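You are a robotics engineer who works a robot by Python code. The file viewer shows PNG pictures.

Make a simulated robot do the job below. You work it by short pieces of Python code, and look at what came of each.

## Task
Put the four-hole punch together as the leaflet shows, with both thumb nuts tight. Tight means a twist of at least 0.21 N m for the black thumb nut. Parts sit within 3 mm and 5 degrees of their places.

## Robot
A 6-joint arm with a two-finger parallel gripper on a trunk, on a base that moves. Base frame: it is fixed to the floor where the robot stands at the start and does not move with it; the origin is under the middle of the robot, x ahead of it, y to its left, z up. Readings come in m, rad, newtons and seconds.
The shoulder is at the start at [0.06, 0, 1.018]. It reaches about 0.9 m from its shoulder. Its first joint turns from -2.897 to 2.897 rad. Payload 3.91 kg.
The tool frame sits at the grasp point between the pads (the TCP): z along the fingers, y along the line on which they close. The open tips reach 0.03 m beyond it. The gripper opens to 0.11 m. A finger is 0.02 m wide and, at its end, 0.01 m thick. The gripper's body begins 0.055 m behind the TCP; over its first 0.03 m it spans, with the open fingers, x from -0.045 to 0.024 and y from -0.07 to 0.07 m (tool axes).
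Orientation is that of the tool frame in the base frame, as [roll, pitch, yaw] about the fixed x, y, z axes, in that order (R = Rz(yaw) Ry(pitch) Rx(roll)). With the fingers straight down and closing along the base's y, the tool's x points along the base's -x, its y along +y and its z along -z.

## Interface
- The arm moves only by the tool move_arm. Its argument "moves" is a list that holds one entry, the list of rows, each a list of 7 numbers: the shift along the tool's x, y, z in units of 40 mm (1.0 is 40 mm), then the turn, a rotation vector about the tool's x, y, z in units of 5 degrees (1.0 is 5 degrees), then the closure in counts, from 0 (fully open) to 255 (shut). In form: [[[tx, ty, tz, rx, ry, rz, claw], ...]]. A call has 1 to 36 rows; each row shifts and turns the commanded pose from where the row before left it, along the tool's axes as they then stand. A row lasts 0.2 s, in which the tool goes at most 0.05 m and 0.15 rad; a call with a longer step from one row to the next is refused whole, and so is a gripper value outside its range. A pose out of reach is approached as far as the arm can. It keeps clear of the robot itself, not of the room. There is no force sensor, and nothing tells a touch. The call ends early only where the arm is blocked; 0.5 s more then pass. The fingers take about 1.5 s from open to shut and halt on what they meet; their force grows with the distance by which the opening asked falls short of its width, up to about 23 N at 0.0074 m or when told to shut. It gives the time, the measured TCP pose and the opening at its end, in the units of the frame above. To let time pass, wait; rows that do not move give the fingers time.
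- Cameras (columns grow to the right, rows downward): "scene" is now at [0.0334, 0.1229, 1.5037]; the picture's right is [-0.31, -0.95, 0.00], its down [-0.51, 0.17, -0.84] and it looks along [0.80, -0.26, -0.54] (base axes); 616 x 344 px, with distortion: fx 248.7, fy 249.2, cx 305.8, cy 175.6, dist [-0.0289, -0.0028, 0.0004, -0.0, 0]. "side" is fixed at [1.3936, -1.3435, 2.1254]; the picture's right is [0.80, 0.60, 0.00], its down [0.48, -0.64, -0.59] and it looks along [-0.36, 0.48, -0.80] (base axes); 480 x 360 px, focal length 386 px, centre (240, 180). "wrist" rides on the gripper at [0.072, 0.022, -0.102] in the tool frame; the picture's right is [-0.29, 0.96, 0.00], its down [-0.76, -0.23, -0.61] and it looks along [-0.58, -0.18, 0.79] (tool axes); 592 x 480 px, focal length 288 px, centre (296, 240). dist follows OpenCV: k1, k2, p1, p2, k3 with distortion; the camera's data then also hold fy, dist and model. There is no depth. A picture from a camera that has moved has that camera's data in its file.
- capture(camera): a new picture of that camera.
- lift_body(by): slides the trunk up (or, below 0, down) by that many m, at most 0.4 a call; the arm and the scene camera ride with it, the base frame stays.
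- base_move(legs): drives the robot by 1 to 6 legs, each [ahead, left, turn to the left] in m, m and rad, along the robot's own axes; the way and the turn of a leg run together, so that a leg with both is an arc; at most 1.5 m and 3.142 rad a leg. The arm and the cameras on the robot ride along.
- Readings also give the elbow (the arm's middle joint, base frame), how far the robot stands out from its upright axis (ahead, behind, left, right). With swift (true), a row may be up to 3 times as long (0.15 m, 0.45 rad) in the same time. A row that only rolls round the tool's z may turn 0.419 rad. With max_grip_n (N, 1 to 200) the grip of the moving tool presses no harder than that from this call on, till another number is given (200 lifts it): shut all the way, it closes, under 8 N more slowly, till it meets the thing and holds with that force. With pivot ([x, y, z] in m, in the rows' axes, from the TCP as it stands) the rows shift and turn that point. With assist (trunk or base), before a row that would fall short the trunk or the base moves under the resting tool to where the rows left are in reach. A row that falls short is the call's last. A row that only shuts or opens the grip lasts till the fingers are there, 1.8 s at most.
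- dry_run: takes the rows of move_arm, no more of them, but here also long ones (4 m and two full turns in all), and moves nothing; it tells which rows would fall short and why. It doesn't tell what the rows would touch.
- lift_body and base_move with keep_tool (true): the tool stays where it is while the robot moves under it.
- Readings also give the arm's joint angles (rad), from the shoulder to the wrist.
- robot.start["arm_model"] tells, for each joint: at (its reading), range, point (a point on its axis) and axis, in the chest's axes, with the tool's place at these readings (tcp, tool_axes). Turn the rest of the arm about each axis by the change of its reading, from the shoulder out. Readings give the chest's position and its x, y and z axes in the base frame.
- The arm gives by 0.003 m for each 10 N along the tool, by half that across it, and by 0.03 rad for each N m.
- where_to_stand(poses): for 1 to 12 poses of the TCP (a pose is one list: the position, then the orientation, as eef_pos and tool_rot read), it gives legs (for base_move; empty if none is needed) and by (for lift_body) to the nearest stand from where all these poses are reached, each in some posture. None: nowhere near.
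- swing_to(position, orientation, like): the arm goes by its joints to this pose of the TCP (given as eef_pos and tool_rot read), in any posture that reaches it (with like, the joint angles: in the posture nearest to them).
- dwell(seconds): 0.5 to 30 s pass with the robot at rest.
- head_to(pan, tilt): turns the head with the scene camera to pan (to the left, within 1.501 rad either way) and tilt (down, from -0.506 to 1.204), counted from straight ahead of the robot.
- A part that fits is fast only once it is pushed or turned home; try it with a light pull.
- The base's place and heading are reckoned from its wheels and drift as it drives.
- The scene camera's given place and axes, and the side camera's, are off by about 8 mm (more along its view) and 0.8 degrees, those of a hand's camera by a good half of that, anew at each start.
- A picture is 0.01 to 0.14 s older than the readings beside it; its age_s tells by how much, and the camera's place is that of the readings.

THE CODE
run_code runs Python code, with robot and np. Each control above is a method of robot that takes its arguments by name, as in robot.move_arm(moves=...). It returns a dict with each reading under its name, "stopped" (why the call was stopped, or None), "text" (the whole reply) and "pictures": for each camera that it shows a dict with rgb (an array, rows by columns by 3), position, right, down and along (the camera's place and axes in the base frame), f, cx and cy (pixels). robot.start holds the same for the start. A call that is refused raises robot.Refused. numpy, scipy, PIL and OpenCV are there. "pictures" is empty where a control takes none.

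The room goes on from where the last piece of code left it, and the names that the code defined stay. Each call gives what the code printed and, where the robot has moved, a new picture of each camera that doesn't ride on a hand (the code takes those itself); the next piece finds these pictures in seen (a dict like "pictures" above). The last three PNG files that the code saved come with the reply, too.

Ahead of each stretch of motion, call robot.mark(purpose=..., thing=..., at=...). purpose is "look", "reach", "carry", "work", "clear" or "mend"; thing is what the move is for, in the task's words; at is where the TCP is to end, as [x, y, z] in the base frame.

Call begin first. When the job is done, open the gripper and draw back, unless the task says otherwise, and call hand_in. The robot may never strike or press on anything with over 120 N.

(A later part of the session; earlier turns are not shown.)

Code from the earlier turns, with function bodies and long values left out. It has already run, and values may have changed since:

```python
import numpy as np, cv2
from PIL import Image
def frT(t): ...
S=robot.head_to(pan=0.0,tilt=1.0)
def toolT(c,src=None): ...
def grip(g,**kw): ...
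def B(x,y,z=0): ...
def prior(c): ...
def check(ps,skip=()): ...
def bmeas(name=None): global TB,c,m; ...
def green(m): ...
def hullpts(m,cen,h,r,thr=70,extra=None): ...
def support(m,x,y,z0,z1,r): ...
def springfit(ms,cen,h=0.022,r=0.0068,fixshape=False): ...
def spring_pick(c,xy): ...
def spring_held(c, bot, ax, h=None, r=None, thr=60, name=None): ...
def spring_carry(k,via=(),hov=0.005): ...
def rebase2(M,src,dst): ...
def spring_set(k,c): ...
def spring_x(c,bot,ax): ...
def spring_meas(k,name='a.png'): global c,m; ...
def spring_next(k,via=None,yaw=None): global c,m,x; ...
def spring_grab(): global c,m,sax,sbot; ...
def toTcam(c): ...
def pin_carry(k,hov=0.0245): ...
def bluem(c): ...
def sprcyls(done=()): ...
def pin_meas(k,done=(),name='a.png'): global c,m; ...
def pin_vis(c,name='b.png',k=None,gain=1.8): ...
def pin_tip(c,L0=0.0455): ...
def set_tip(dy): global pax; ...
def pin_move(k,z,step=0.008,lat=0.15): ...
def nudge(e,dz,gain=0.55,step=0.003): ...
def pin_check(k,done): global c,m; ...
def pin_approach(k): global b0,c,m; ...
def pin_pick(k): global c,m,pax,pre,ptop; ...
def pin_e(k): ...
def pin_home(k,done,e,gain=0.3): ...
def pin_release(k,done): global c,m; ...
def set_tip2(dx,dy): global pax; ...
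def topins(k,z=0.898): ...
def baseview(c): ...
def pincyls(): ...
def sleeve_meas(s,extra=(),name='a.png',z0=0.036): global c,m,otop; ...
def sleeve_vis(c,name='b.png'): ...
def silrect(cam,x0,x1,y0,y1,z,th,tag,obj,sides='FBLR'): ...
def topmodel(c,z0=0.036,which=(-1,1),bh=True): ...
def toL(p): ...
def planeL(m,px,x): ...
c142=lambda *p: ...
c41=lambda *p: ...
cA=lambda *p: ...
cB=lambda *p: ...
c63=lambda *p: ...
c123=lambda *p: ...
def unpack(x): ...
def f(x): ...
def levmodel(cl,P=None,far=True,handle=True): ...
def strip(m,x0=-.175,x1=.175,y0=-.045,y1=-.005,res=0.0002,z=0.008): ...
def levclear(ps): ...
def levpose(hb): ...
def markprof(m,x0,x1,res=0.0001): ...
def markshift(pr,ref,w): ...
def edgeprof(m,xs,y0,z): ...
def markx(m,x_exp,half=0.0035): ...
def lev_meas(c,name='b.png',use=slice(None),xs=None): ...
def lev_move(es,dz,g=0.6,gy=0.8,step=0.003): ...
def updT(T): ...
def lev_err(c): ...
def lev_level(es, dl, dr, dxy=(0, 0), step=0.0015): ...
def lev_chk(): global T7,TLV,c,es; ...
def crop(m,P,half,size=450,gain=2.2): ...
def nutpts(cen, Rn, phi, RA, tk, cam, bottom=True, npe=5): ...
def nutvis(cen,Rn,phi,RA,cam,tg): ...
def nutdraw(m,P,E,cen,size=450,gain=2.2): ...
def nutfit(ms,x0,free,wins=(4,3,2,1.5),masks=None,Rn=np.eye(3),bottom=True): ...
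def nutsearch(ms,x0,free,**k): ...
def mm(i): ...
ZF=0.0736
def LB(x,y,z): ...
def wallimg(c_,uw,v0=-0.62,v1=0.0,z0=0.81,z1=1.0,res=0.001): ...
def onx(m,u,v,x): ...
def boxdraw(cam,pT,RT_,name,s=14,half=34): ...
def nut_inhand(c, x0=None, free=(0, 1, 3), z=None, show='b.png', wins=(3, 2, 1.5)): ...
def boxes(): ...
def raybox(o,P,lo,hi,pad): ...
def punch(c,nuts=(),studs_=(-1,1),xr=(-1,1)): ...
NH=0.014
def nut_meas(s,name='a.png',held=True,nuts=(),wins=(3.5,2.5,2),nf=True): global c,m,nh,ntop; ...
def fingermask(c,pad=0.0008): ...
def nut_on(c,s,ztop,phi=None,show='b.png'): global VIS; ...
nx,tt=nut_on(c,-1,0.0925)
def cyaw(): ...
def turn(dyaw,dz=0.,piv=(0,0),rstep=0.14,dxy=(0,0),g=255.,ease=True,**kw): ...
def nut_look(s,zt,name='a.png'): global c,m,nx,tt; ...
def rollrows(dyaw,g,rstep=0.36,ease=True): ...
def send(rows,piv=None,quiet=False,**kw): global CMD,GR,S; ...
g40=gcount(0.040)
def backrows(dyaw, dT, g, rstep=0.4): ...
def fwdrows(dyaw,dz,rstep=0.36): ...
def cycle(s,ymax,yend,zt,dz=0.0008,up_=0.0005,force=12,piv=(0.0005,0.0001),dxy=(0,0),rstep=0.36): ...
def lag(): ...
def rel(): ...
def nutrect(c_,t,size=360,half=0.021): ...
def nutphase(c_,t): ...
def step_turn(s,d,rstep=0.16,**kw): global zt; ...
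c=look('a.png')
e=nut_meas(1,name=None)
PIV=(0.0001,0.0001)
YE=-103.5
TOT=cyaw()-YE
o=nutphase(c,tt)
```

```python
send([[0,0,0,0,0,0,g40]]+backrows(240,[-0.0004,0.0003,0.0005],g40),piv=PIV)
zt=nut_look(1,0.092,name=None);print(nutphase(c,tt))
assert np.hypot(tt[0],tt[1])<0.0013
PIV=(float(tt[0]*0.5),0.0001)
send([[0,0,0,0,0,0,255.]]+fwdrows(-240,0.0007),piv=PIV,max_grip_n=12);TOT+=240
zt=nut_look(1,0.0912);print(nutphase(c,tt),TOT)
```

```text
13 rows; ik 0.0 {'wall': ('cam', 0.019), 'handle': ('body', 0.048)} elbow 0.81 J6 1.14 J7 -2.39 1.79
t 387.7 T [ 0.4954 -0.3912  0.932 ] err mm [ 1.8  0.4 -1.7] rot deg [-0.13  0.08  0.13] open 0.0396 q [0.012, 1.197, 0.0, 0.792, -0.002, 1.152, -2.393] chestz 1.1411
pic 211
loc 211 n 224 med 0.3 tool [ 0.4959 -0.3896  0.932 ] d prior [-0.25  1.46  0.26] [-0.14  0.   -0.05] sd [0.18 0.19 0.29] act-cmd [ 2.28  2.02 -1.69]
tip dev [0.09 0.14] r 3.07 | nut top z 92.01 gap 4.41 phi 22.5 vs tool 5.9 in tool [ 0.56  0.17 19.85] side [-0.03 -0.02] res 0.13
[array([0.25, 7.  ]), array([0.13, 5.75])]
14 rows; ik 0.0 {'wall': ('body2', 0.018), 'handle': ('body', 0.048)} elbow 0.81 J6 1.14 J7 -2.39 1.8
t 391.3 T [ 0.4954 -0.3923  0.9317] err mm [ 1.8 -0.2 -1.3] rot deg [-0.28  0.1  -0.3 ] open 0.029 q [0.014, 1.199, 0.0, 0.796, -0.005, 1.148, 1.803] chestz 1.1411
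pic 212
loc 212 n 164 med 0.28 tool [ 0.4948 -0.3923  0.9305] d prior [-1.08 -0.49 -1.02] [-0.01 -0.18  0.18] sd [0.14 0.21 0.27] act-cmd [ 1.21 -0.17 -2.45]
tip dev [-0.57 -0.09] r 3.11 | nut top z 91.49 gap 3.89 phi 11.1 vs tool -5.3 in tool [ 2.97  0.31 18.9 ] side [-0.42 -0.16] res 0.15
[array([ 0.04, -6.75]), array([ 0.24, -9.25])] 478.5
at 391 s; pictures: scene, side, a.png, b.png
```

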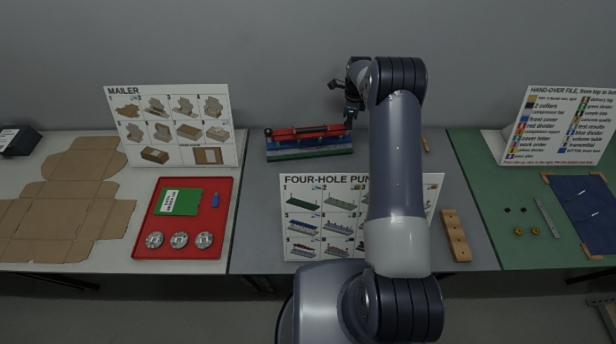

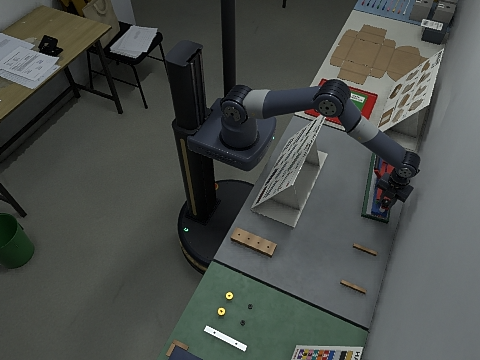

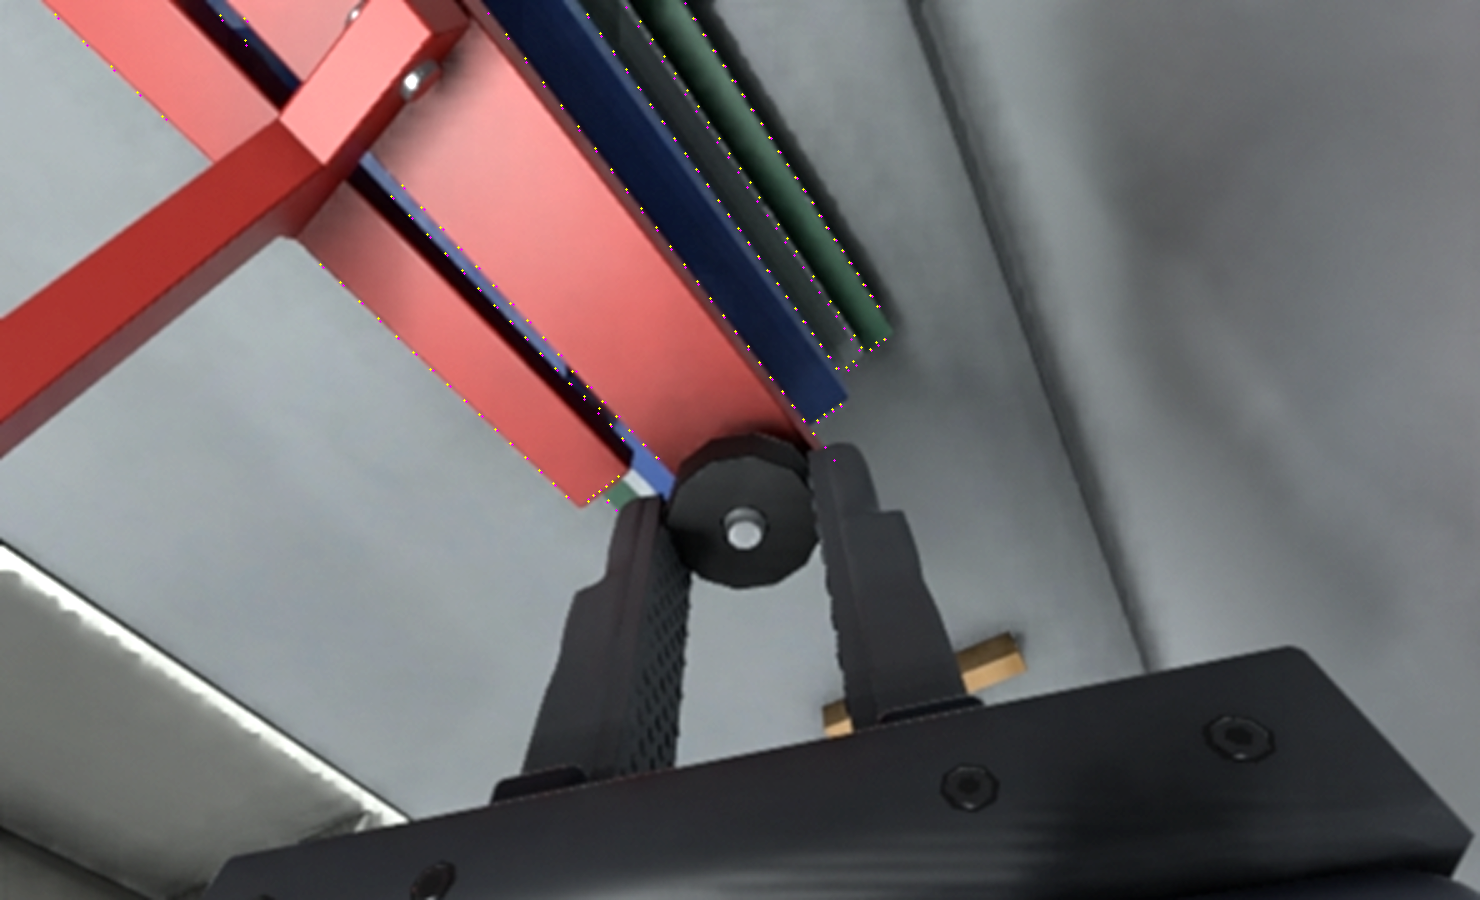

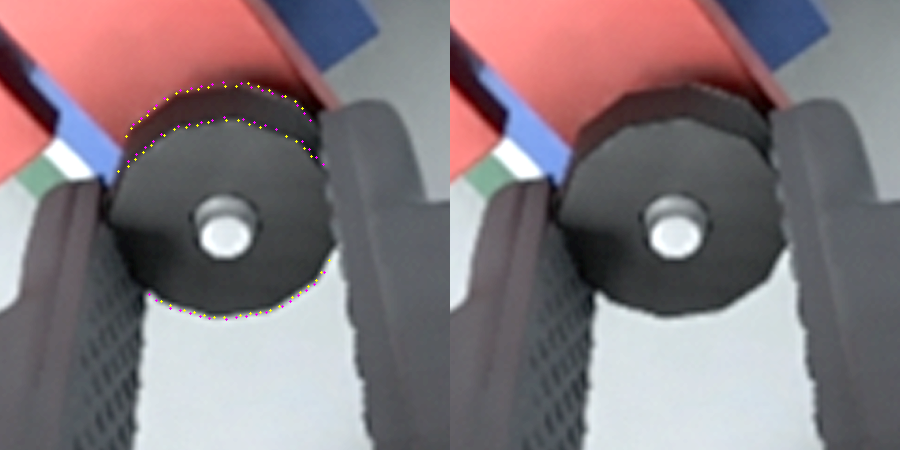

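```python
TOT+=13
def absphase():
    o=nutphase(c,tt);p,R=toolT(c);k=0 if o[0][0]<=o[1][0] else 1
    return np.degrees(np.arctan2(-R[1,0],-R[0,0]))+o[k][1],o[k][1]
def cycle2(s,ymax,yend,zt,dz=0.0007,up_=0.0002,force=12,rstep=0.36,dxy=(0,0),ahead=0.):
    global TOT
    ph=absphase()[0]%30-ahead;ys=ph+30*np.floor((ymax-ph)/30)
    send([[0,0,0,0,0,0,g40]]+backrows(ys-cyaw(),[dxy[0],dxy[1],up_],g40),piv=PIV,quiet=True)
    send([[0,0,0,0,0,0,255.]]+fwdrows(yend-ys,dz,rstep),piv=PIV,max_grip_n=force)
    z=nut_look(s,zt-0.00125*(ys-yend)/360);r_=absphase()[1];TOT+=ys-yend-(r_-ahead)
    print('>> stroke',round(ys-yend,1),'rel',r_,'total',round(TOT),'lag',round(lag(),2));return z
PIV=(0.0003,0.0001);zt=0.0912
for k in range(3):
    zt=cycle2(1,138.5,YE,zt)
    if np.hypot(tt[0],tt[1])>0.002 or lag()>0.2:break
```

```text
13 rows; ik 0.0 {'wall': ('cam', 0.019), 'handle': ('body', 0.049)} elbow 0.81 J6 1.14 J7 -2.27 1.8
14 rows; ik 0.0 {'wall': ('body2', 0.019), 'handle': ('body', 0.048)} elbow 0.81 J6 1.14 J7 -2.27 1.8
t 398.4 T [ 0.4962 -0.3895  0.9303] err mm [ 2.6  2.6 -2.2] rot deg [ 0.12  0.09 -0.35] open 0.0294 q [0.014, 1.199, 0.0, 0.792, 0.003, 1.152, 1.799] chestz 1.1411
pic 213
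loc 213 n 170 med 0.22 tool [ 0.4953 -0.3903  0.9304] d prior [-0.66  0.39 -0.2 ] [-0.   -0.21  0.11] sd [0.13 0.23 0.24] act-cmd [ 1.65  1.88 -2.1 ]
tip dev [-0.68 -0.09] r 3.1 | nut top z 90.76 gap 3.16 phi 25.2 vs tool 9.0 in tool [ 0.84  0.35 19.49] side [ 0.22 -0.06] res 0.28
>> stroke 233.1 rel 7.75 total 717 lag -0.35
12 rows; ik 0.0 {'wall': ('cam', 0.019), 'handle': ('body', 0.048)} elbow 0.81 J6 1.14 J7 -2.0 1.79
13 rows; ik 0.0 {'wall': ('body2', 0.018), 'handle': ('body', 0.047)} elbow 0.81 J6 1.14 J7 -2.0 1.8
t 405.1 T [ 0.4958 -0.3901  0.9308] err mm [ 2.2  2.1 -1.2] rot deg [-0.27  0.33 -0.01] open 0.029 q [0.014, 1.201, 0.0, 0.792, -0.002, 1.152, 1.798] chestz 1.1411
pic 214
loc 214 n 163 med 0.32 tool [ 0.4954 -0.3913  0.9296] d prior [-0.97 -0.47 -0.71] [-0.03 -0.23  0.05] sd [0.14 0.29 0.25] act-cmd [ 1.75  0.82 -2.35]
tip dev [-0.28  0.08] r 3.12 | nut top z 90.09 gap 2.49 phi 16.1 vs tool -0.4 in tool [ 1.64  0.36 19.4 ] side [-0.1   0.02] res 0.25
>> stroke 217.5 rel -5.0 total 939 lag -0.01
13 rows; ik 0.0 {'wall': ('cam', 0.019), 'handle': ('body', 0.048)} elbow 0.81 J6 1.14 J7 -2.31 1.79
14 rows; ik 0.0 {'wall': ('body2', 0.019), 'handle': ('body', 0.047)} elbow 0.81 J6 1.14 J7 -2.31 1.8
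t 412.2 T [ 0.4956 -0.3898  0.93  ] err mm [ 2.   2.3 -1.5] rot deg [ 0.12  0.14 -0.01] open 0.0289 q [0.014, 1.199, 0.0, 0.796, 0.002, 1.145, 1.796] chestz 1.1411
pic 215
loc 215 n 169 med 0.29 tool [ 0.4953 -0.3908  0.9294] d prior [-0.45 -0.26 -0.36] [-0.02 -0.25  0.06] sd [0.14 0.28 0.25] act-cmd [ 1.74  1.36 -2.11]
tip dev [-0.16 -0.05] r 3.09 | nut top z 89.14 gap 1.54 phi 28.3 vs tool 11.7 in tool [ 0.83  0.34 20.11] side [-0.1  -0.05] res 0.35
>> stroke 235.0 rel 7.75 total 1167 lag -0.01
at 412 s; pictures: scene, side, a.png, b.png
```

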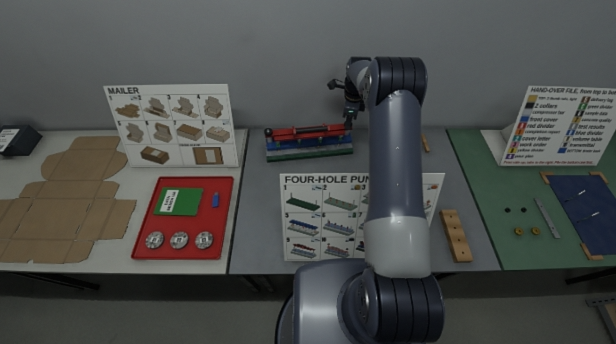

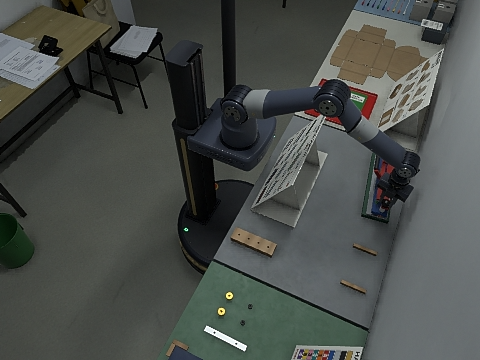

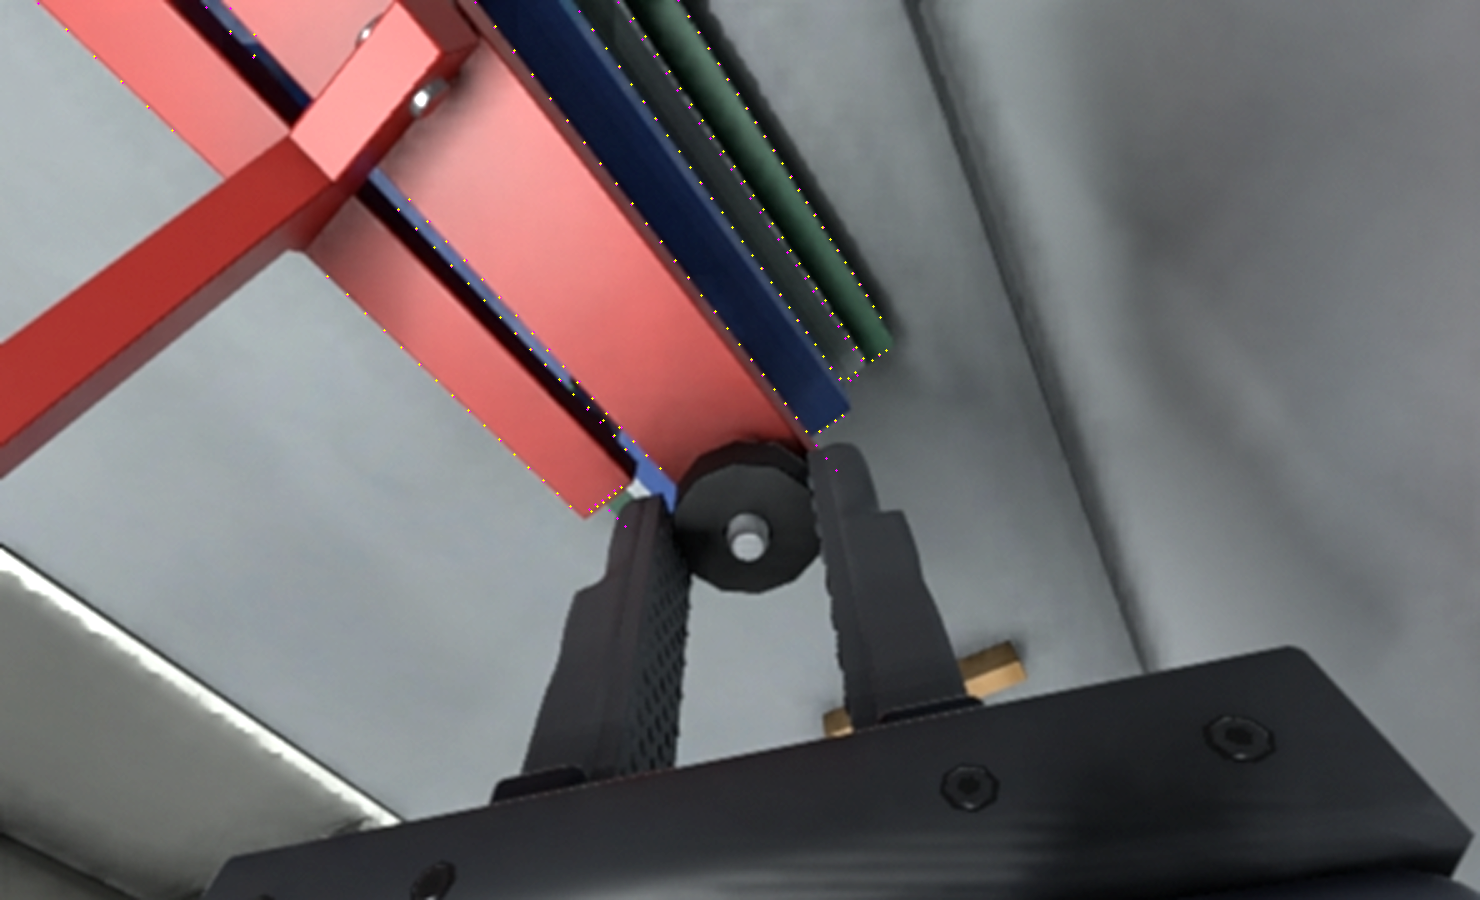

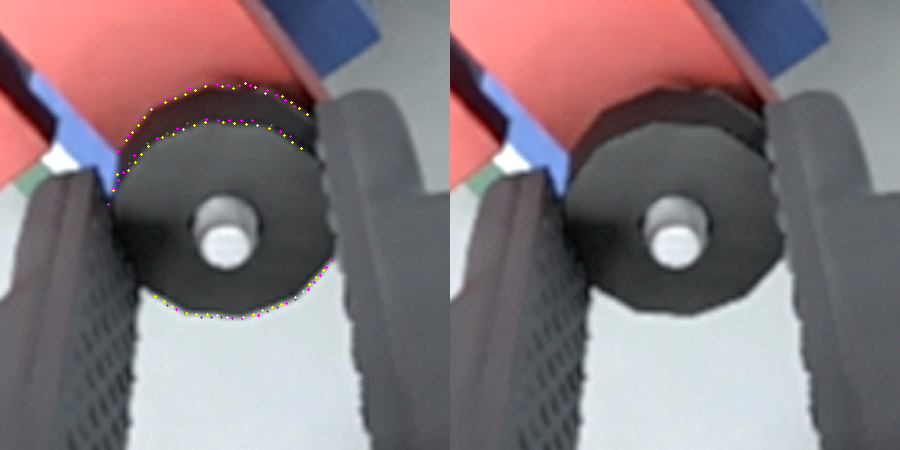

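```python
PIV=(0.0005,0.0001)
zt=cycle2(1,138.5,YE,zt,rstep=0.33,ahead=7.0,up_=0.0)
```

```text
13 rows; ik 0.0 {'wall': ('cam', 0.019), 'handle': ('body', 0.047)} elbow 0.81 J6 1.14 J7 -2.41 1.79
15 rows; ik 0.0 {'wall': ('body2', 0.019), 'handle': ('body', 0.048)} elbow 0.81 J6 1.14 J7 -2.41 1.8
t 419.8 T [ 0.4954 -0.3902  0.9307] err mm [ 1.8  2.  -0.1] rot deg [-0.05  0.21 -0.01] open 0.0293 q [0.014, 1.201, 0.0, 0.794, -0.002, 1.148, 1.794] chestz 1.1411
pic 216
loc 216 n 167 med 0.32 tool [ 0.4952 -0.3917  0.9291] d prior [-1.06 -0.74 -0.47] [-0.01 -0.23  0.11] sd [0.14 0.3  0.26] act-cmd [ 1.58  0.42 -1.62]
tip dev [-0.23  0.04] r 3.1 | nut top z 88.52 gap 0.92 phi 20.9 vs tool 4.3 in tool [ 1.98  0.39 20.51] side [-0.11  0.02] res 0.28
>> stroke 240.8 rel -7.75 total 1422 lag -0.01
at 420 s; pictures: scene, side, a.png, b.png
```

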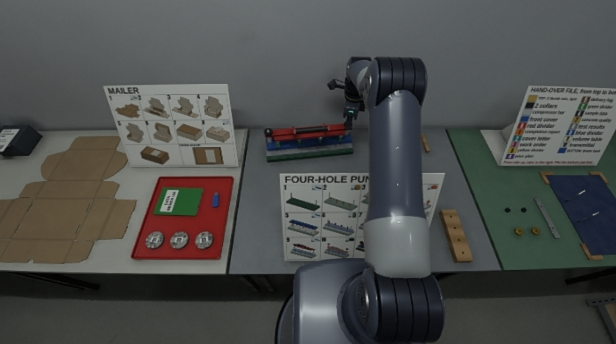

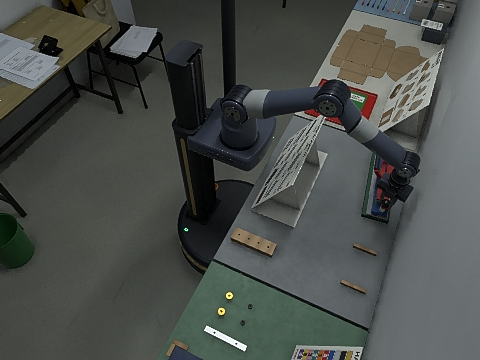

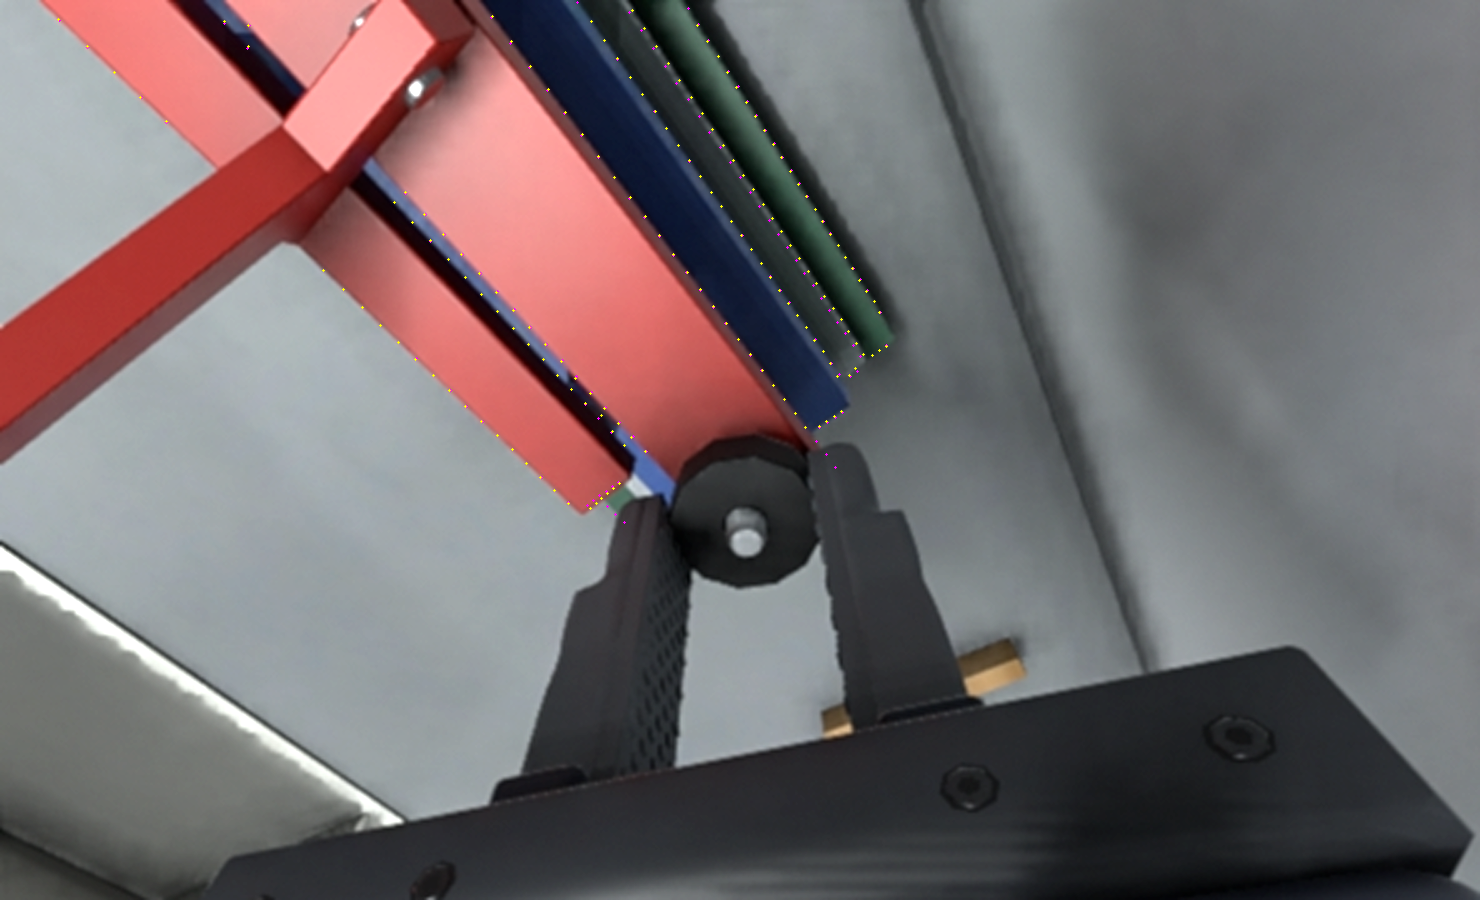

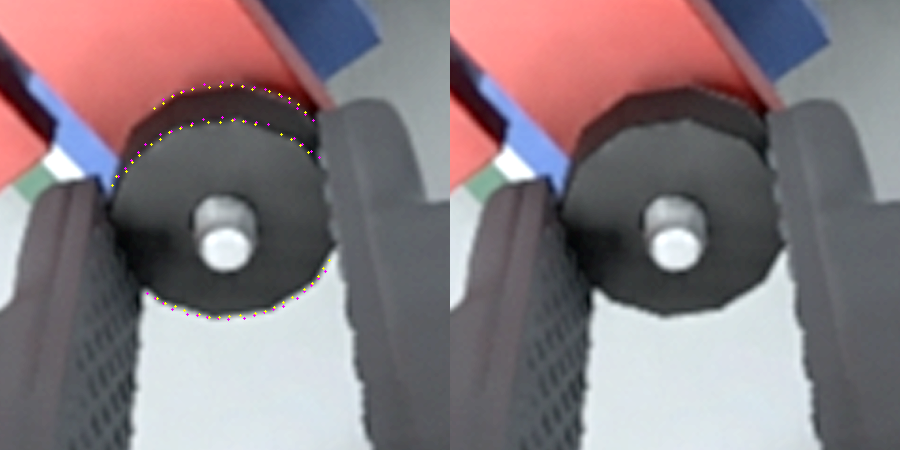

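```python
ph=absphase()[0]%30;ys=ph+6.5+90;print(ys)
PIV=(0.0008,0.0001)
send([[0,0,0,0,0,0,g40]]+backrows(ys-cyaw(),[0,0,-0.0006],g40),piv=PIV,quiet=True)
grip(255,max_grip_n=200)
zt=0.0882;zt=nut_look(1,zt,name=None);A=[(cyaw(),absphase(),lag(),S['opening'])];zt=0.0882
for k in range(5):
    step_turn(1,-14,rstep=0.085);zt=0.0882;A.append((cyaw(),absphase(),lag(),S['opening']))
    if lag()>0.45 or abs(S['opening']-A[-2][3])>0.0005:break
for a in A:print('yaw %.1f abs %.1f rel %.1f lag %.2f open %.4f'%(a[0],a[1][0]%30,a[1][1],a[2],a[3]))
```

```text
105.3933522496827
12 rows; ik 0.0 {'wall': ('cam', 0.019), 'handle': ('body', 0.048)} elbow 0.81 J6 1.14 J7 -1.85 1.79
t 423.7 T [ 0.4957 -0.3893  0.9294] err mm [ 1.9  1.3 -0.8] rot deg [-0.42  0.34 -0.11] open 0.0312 q [0.01, 1.206, 0.0, 0.787, -0.005, 1.154, -1.843] chestz 1.1411
pic 217
loc 217 n 213 med 0.33 tool [ 0.4961 -0.3889  0.9297] d prior [-0.35  0.84  0.95] [-0.13 -0.02 -0.  ] sd [0.18 0.2  0.29] act-cmd [ 2.29  1.72 -0.5 ]
tip dev [-0.19 -0.01] r 3.1 | nut top z 87.78 gap 0.18 phi 9.2 vs tool -6.1 in tool [ 0.91  0.21 21.78] side [0.27 0.21] res 0.31
3 rows; ik 0.0 {'wall': ('body2', 0.021), 'handle': ('box', 0.048)} elbow 0.81 J6 1.14 J7 -1.77 -1.6
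pic 218
loc 218 n 228 med 0.23 tool [ 0.4961 -0.3891  0.9298] d prior [-0.23  0.35  1.09] [-0.14 -0.04  0.08] sd [0.16 0.21 0.31] act-cmd [ 2.09  1.46 -0.36]
tip dev [-0.19 -0.13] r 3.1 | nut top z 87.85 gap 0.25 phi 23.5 vs tool -7.9 in tool [ 0.8   0.17 21.85] side [ 0.   -0.06] res 0.37
>> turned -14 lag -0.03 yaw 91.4 open 0.0312 J7 -1.604 [array([ 0.09, -7.5 ]), array([ 0.25, -5.  ])]
3 rows; ik 0.0 {'wall': ('body2', 0.02), 'handle': ('box', 0.048)} elbow 0.81 J6 1.14 J7 -1.52 -1.36
pic 219
loc 219 n 274 med 0.22 tool [ 0.4962 -0.3889  0.9299] d prior [-0.01  0.88  1.14] [-0.16 -0.1   0.08] sd [0.18 0.19 0.28] act-cmd [ 2.07  1.76 -0.29]
tip dev [-0.56 -0.04] r 3.1 | nut top z 88.09 gap 0.49 phi 12.1 vs tool -5.6 in tool [ 0.68  0.15 21.67] side [ 0.   -0.23] res 0.34
>> turned -14 lag 0.28 yaw 77.4 open 0.0312 J7 -1.363 [array([ 0.05, -6.5 ]), array([ 0.19, -6.25])]
3 rows; ik 0.0 {'wall': ('body2', 0.018), 'handle': ('body', 0.046)} elbow 0.81 J6 1.14 J7 -1.28 -1.12
pic 220
loc 220 n 289 med 0.19 tool [ 0.4966 -0.3892  0.9295] d prior [-0.31  0.67  0.64] [-0.04 -0.08  0.04] sd [0.18 0.19 0.35] act-cmd [ 2.29  1.58 -0.68]
tip dev [-0.28 -0.01] r 3.11 | nut top z 87.82 gap 0.22 phi 26.0 vs tool -7.5 in tool [ 0.9   0.21 21.55] side [ 0.01 -0.1 ] res 0.28
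>> turned -14 lag 0.18 yaw 63.4 open 0.0312 J7 -1.117 [array([ 0.04, -6.75]), array([ 0.16, -6.25])]
3 rows; ik 0.0 {'wall': ('body2', 0.018), 'handle': ('body', 0.047)} elbow 0.81 J6 1.14 J7 -1.03 -0.87
pic 221
loc 221 n 292 med 0.34 tool [ 0.4972 -0.3929  0.9299] d prior [-0.02 -2.87  1.01] [-0.17 -0.09 -0.02] sd [0.21 0.22 0.44] act-cmd [ 2.67 -2.03 -0.23]
tip dev [0.39 0.01] r 3.21 | nut top z 85.23 gap -2.37 phi 21.9 vs tool 2.6 in tool [-1.13  2.37 24.58] side [ 1.91 -1.6 ] res 0.48
>> turned -14 lag -0.03 yaw 49.4 open 0.0312 J7 -0.873 [array([ 0.14, 13.  ]), array([ 0.52, -3.25])]
3 rows; ik 0.0 {'wall': ('body2', 0.022)} elbow 0.81 J6 1.14 J7 -0.79 -0.63
pic 222
loc 222 n 303 med 0.25 tool [ 0.4969 -0.3902  0.9292] d prior [ 0.48 -0.12  0.19] [ 0.06 -0.05  0.12] sd [0.21 0.17 0.32] act-cmd [ 2.26  0.79 -0.96]
tip dev [ 0.34 -0.16] r 3.11 | nut top z 87.73 gap 0.13 phi 29.1 vs tool -6.4 in tool [ 0.99  0.23 21.36] side [ 0.03 -0.1 ] res 0.33
>> turned -14 lag 0.05 yaw 35.4 open 0.0312 J7 -0.632 [array([ 0.04, -6.5 ]), array([ 0.28, -4.75])]
yaw 105.4 abs 7.8 rel -7.5 lag -0.11 open 0.0312
yaw 91.4 abs 24.0 rel -7.5 lag -0.03 open 0.0312
yaw 77.4 abs 11.2 rel -6.5 lag 0.28 open 0.0312
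yaw 63.4 abs 26.8 rel -6.8 lag 0.18 open 0.0312
yaw 49.4 abs 2.3 rel 13.0 lag -0.03 open 0.0312
yaw 35.4 abs 29.1 rel -6.5 lag 0.05 open 0.0312
at 428 s; pictures: scene, side, a.png, b.png, c.png
```

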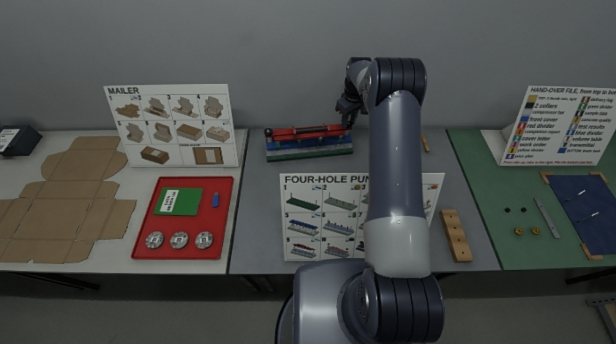

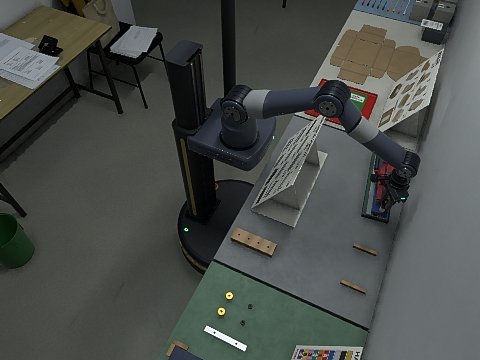

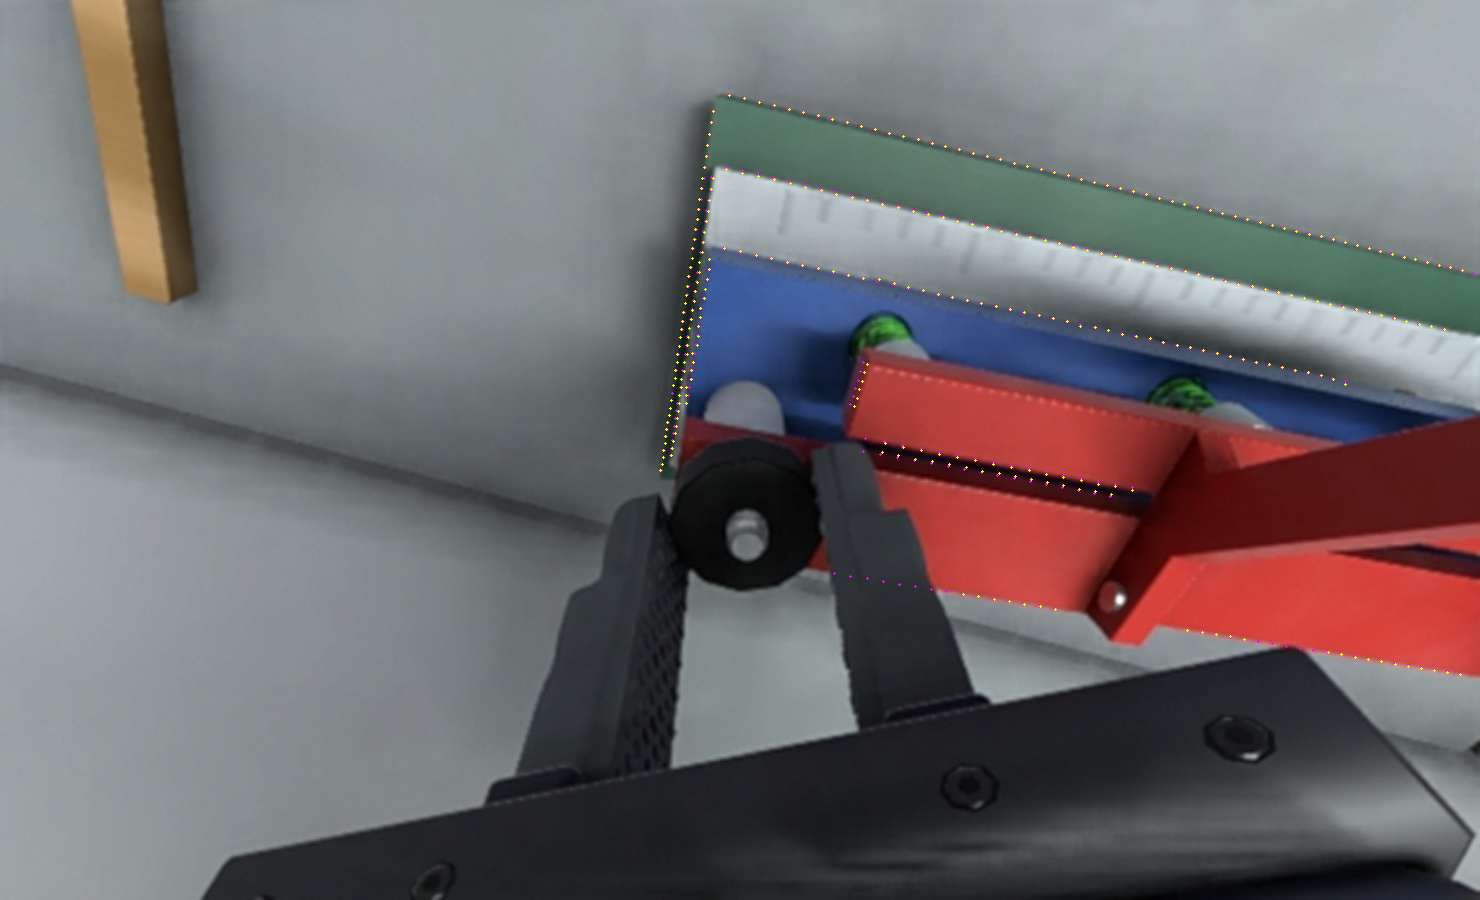

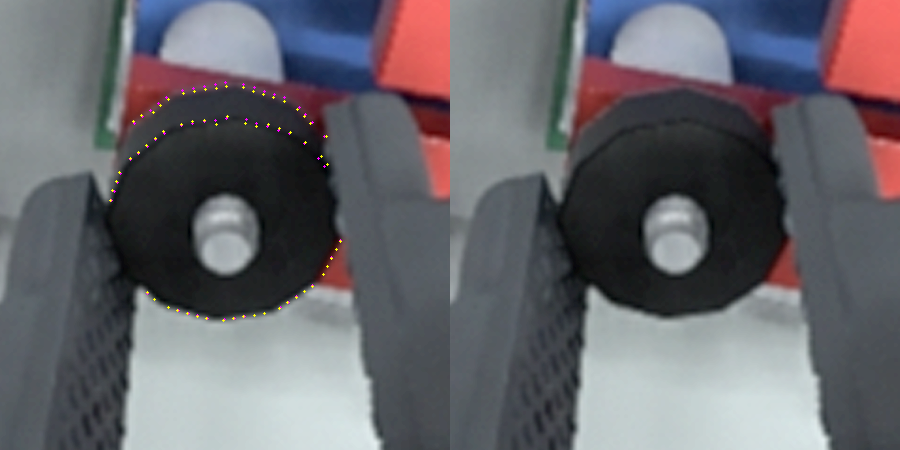

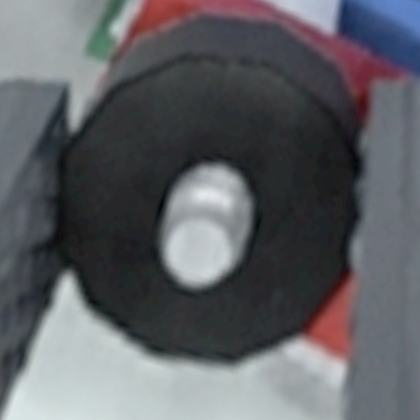

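```python
A=A[-1:]
for k in range(6):
    step_turn(1,-14,rstep=0.085);zt=0.088;A.append((cyaw(),absphase(),lag(),S['opening']))
    if lag()>0.45 or abs(S['opening']-A[-2][3])>0.0004:break
for a in A:print('yaw %.1f abs %.1f rel %.1f lag %.2f open %.4f'%(a[0],a[1][0]%30,a[1][1],a[2],a[3]))
```

```text
3 rows; ik 0.0 {'wall': ('box', 0.024), 'handle': ('body', 0.047)} elbow 0.81 J6 1.14 J7 -0.55 -0.38
pic 223
loc 223 n 228 med 0.25 tool [ 0.4968 -0.3901  0.9296] d prior [ 0.03 -0.25  0.77] [-0.03 -0.04  0.13] sd [0.21 0.17 0.3 ] act-cmd [ 2.14  1.1  -0.59]
tip dev [ 0.06 -0.1 ] r 3.13 | nut top z 88.11 gap 0.51 phi 18.2 vs tool -3.7 in tool [ 0.79  0.17 21.36] side [-0.03 -0.16] res 0.25
>> turned -14 lag 0.36 yaw 21.4 open 0.0312 J7 -0.391 [array([ 0.04, -6.5 ]), array([ 0.19, -8.  ])]
3 rows; ik 0.0 {'wall': ('box', 0.029), 'handle': ('body', 0.047)} elbow 0.81 J6 1.14 J7 -0.3 -0.14
pic 224
loc 224 n 174 med 0.38 tool [ 0.4968 -0.3902  0.9294] d prior [0.21 0.03 0.41] [-0.09 -0.07  0.1 ] sd [0.22 0.2  0.3 ] act-cmd [ 2.14  1.16 -0.73]
tip dev [0.04 0.04] r 3.1 | nut top z 87.94 gap 0.34 phi 0.5 vs tool -7.3 in tool [ 0.83  0.15 21.37] side [-0.03 -0.18] res 0.2
>> turned -14 lag 0.26 yaw 7.4 open 0.0312 J7 -0.145 [array([ 0.04, -6.5 ]), array([ 0.24, -7.5 ])]
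3 rows; ik 0.0 {'wall': ('box', 0.033)} elbow 0.81 J6 1.14 J7 -0.06 0.1
pic 225
loc 225 n 149 med 0.31 tool [ 0.4974 -0.3906  0.9294] d prior [ 0.28 -0.39  0.65] [-0.09 -0.1   0.06] sd [0.21 0.22 0.32] act-cmd [ 2.76  0.98 -0.73]
tip dev [ 0.05 -0.2 ] r 3.12 | nut top z 88.03 gap 0.43 phi 26.8 vs tool 3.3 in tool [ 1.64  0.18 21.29] side [-0.08 -0.18] res 0.18
>> turned -14 lag 0.05 yaw -6.6 open 0.0311 J7 0.103 [array([0.04, 3.25]), array([0.25, 4.25])]
3 rows; ik 0.0 {'wall': ('box', 0.027)} elbow 0.81 J6 1.14 J7 0.19 0.35
pic 226
loc 226 n 142 med 0.21 tool [ 0.4978 -0.3909  0.9296] d prior [ 0.78 -0.18  0.81] [-0.1  -0.06  0.04] sd [0.18 0.23 0.3 ] act-cmd [ 3.24  0.86 -0.61]
tip dev [-0.06 -0.03] r 3.12 | nut top z 88.04 gap 0.44 phi 26.4 vs tool -12.9 in tool [ 1.98  0.22 21.4 ] side [-0.14 -0.24] res 0.15
>> turned -14 lag -0.05 yaw -20.6 open 0.0295 J7 0.351 [array([  0.06, -13.  ]), array([  0.24, -13.75])]
yaw 35.4 abs 29.1 rel -6.5 lag 0.05 open 0.0312
yaw 21.4 abs 15.4 rel -6.5 lag 0.36 open 0.0312
yaw 7.4 abs 1.2 rel -6.5 lag 0.26 open 0.0312
yaw -6.6 abs 26.7 rel 3.2 lag 0.05 open 0.0311
yaw -20.6 abs 26.3 rel -13.0 lag -0.05 open 0.0295
at 432 s; pictures: scene, side, a.png, b.png, c.png
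```

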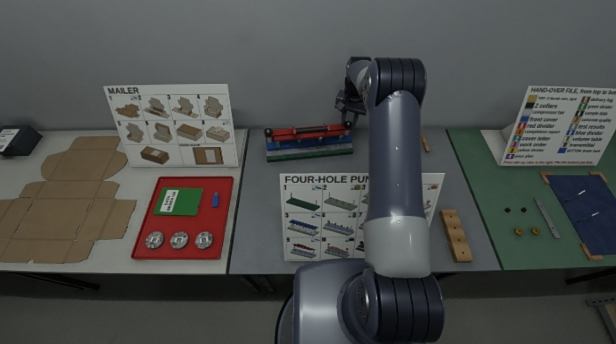

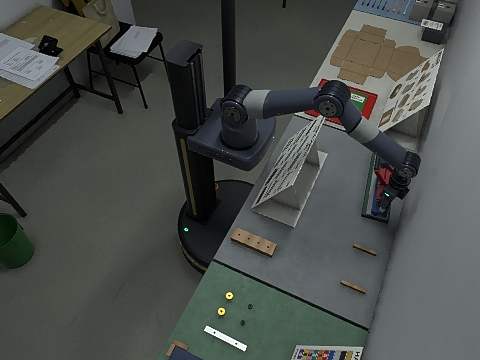

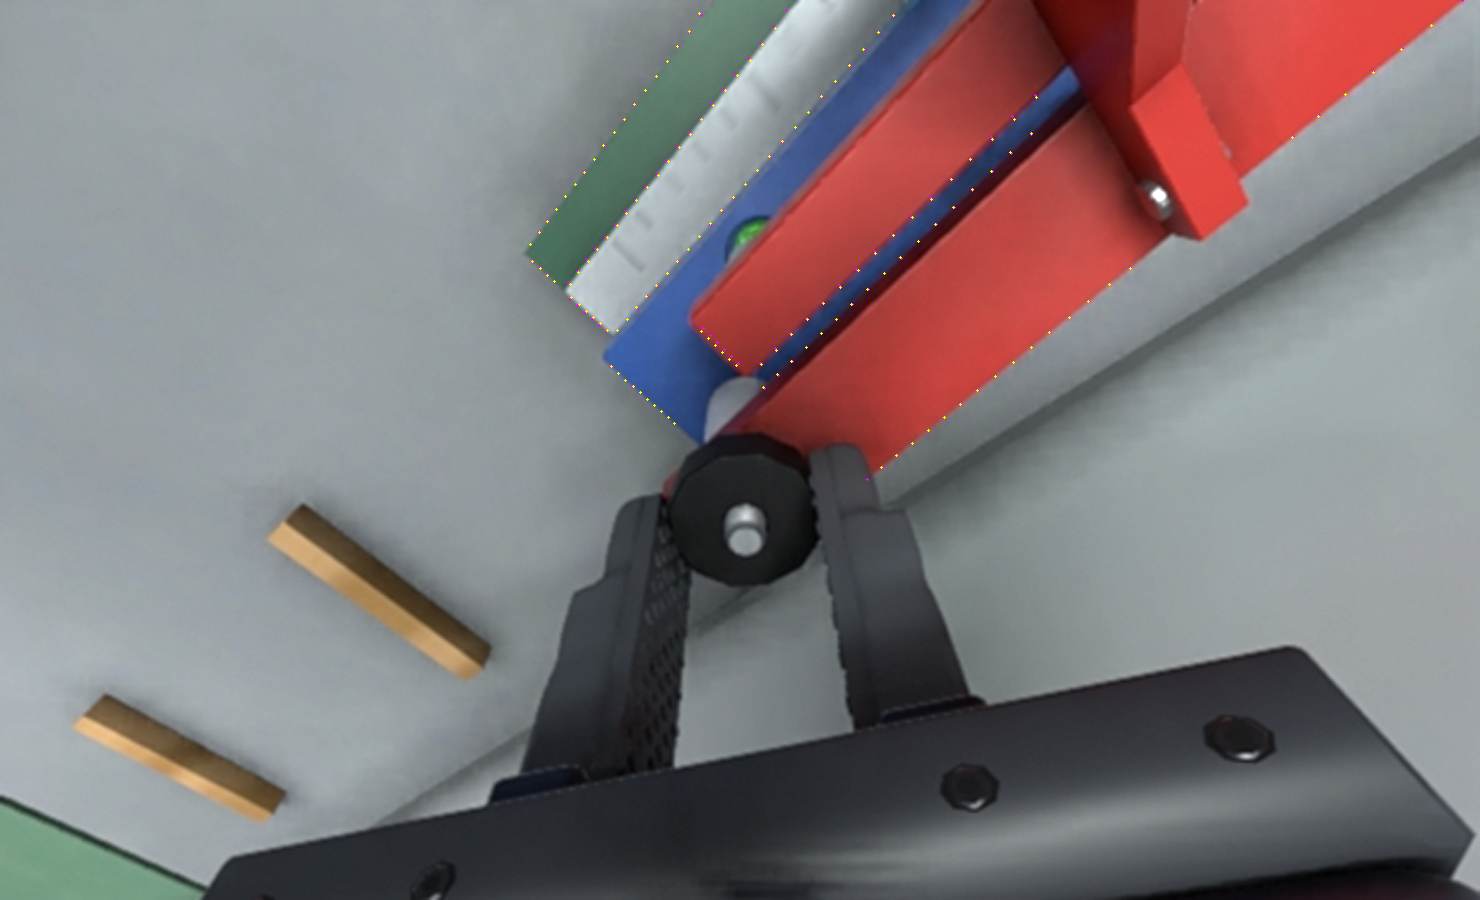

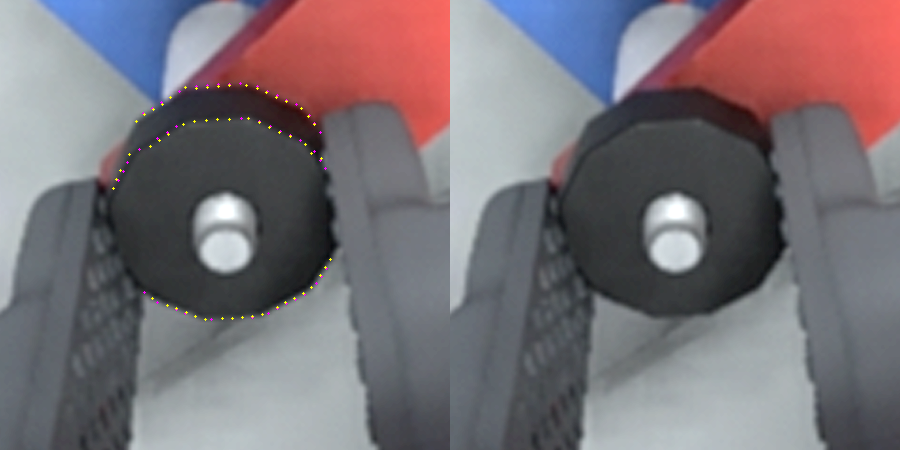

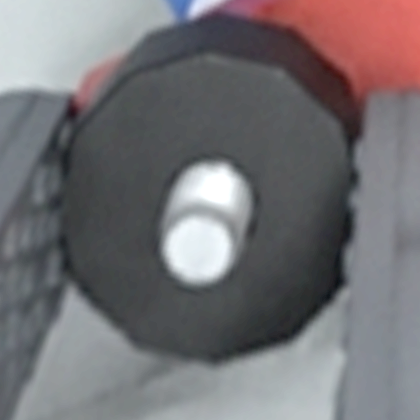

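```python
A=A[-1:]
for k,d in enumerate((-11,-7,-7,-7,-7)):
    step_turn(1,d,rstep=0.065);zt=0.088;A.append((cyaw(),absphase(),lag(),S['opening']))
    if lag()>0.88 or S['opening']>0.0297:break
for a in A:print('yaw %.1f abs %.1f rel %.1f lag %.2f open %.4f'%(a[0],a[1][0]%30,a[1][1],a[2],a[3]))
```

```text
3 rows; ik 0.0 {'wall': ('box', 0.024)} elbow 0.81 J6 1.14 J7 0.41 0.54
pic 227
loc 227 n 137 med 0.4 tool [ 0.4965 -0.3907  0.9303] d prior [-0.27  0.41  1.3 ] [-0.03 -0.    0.06] sd [0.17 0.26 0.31] act-cmd [1.96 1.21 0.12]
tip dev [ 0.03 -0.08] r 3.13 | nut top z 87.99 gap 0.39 phi 20.0 vs tool -9.1 in tool [ 0.75  0.16 22.18] side [-0.05 -0.1 ] res 0.12
>> turned -11 lag 0.75 yaw -31.6 open 0.0291 J7 0.527 [array([ 0.04, -6.5 ]), array([ 0.22, -8.  ])]
2 rows; ik 0.0 {'wall': ('box', 0.023)} elbow 0.81 J6 1.14 J7 0.6 0.66
pic 228
loc 228 n 135 med 0.24 tool [ 0.4967 -0.391   0.93  ] d prior [-0.36  0.21  1.  ] [-0.05 -0.01  0.  ] sd [0.17 0.27 0.32] act-cmd [ 2.22  0.98 -0.14]
tip dev [ 0.11 -0.  ] r 3.14 | nut top z 87.96 gap 0.36 phi 17.7 vs tool -4.8 in tool [ 0.94  0.16 21.95] side [-0.06 -0.14] res 0.12
>> turned -7 lag 1.04 yaw -38.6 open 0.0291 J7 0.644 [array([ 0.04, -6.  ]), array([ 0.27, -7.75])]
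yaw -20.6 abs 26.3 rel -13.0 lag -0.05 open 0.0295
yaw -31.6 abs 22.7 rel -6.5 lag 0.75 open 0.0291
yaw -38.6 abs 16.4 rel -6.0 lag 1.04 open 0.0291
at 433 s; pictures: scene, side, a.png, b.png, c.png
```

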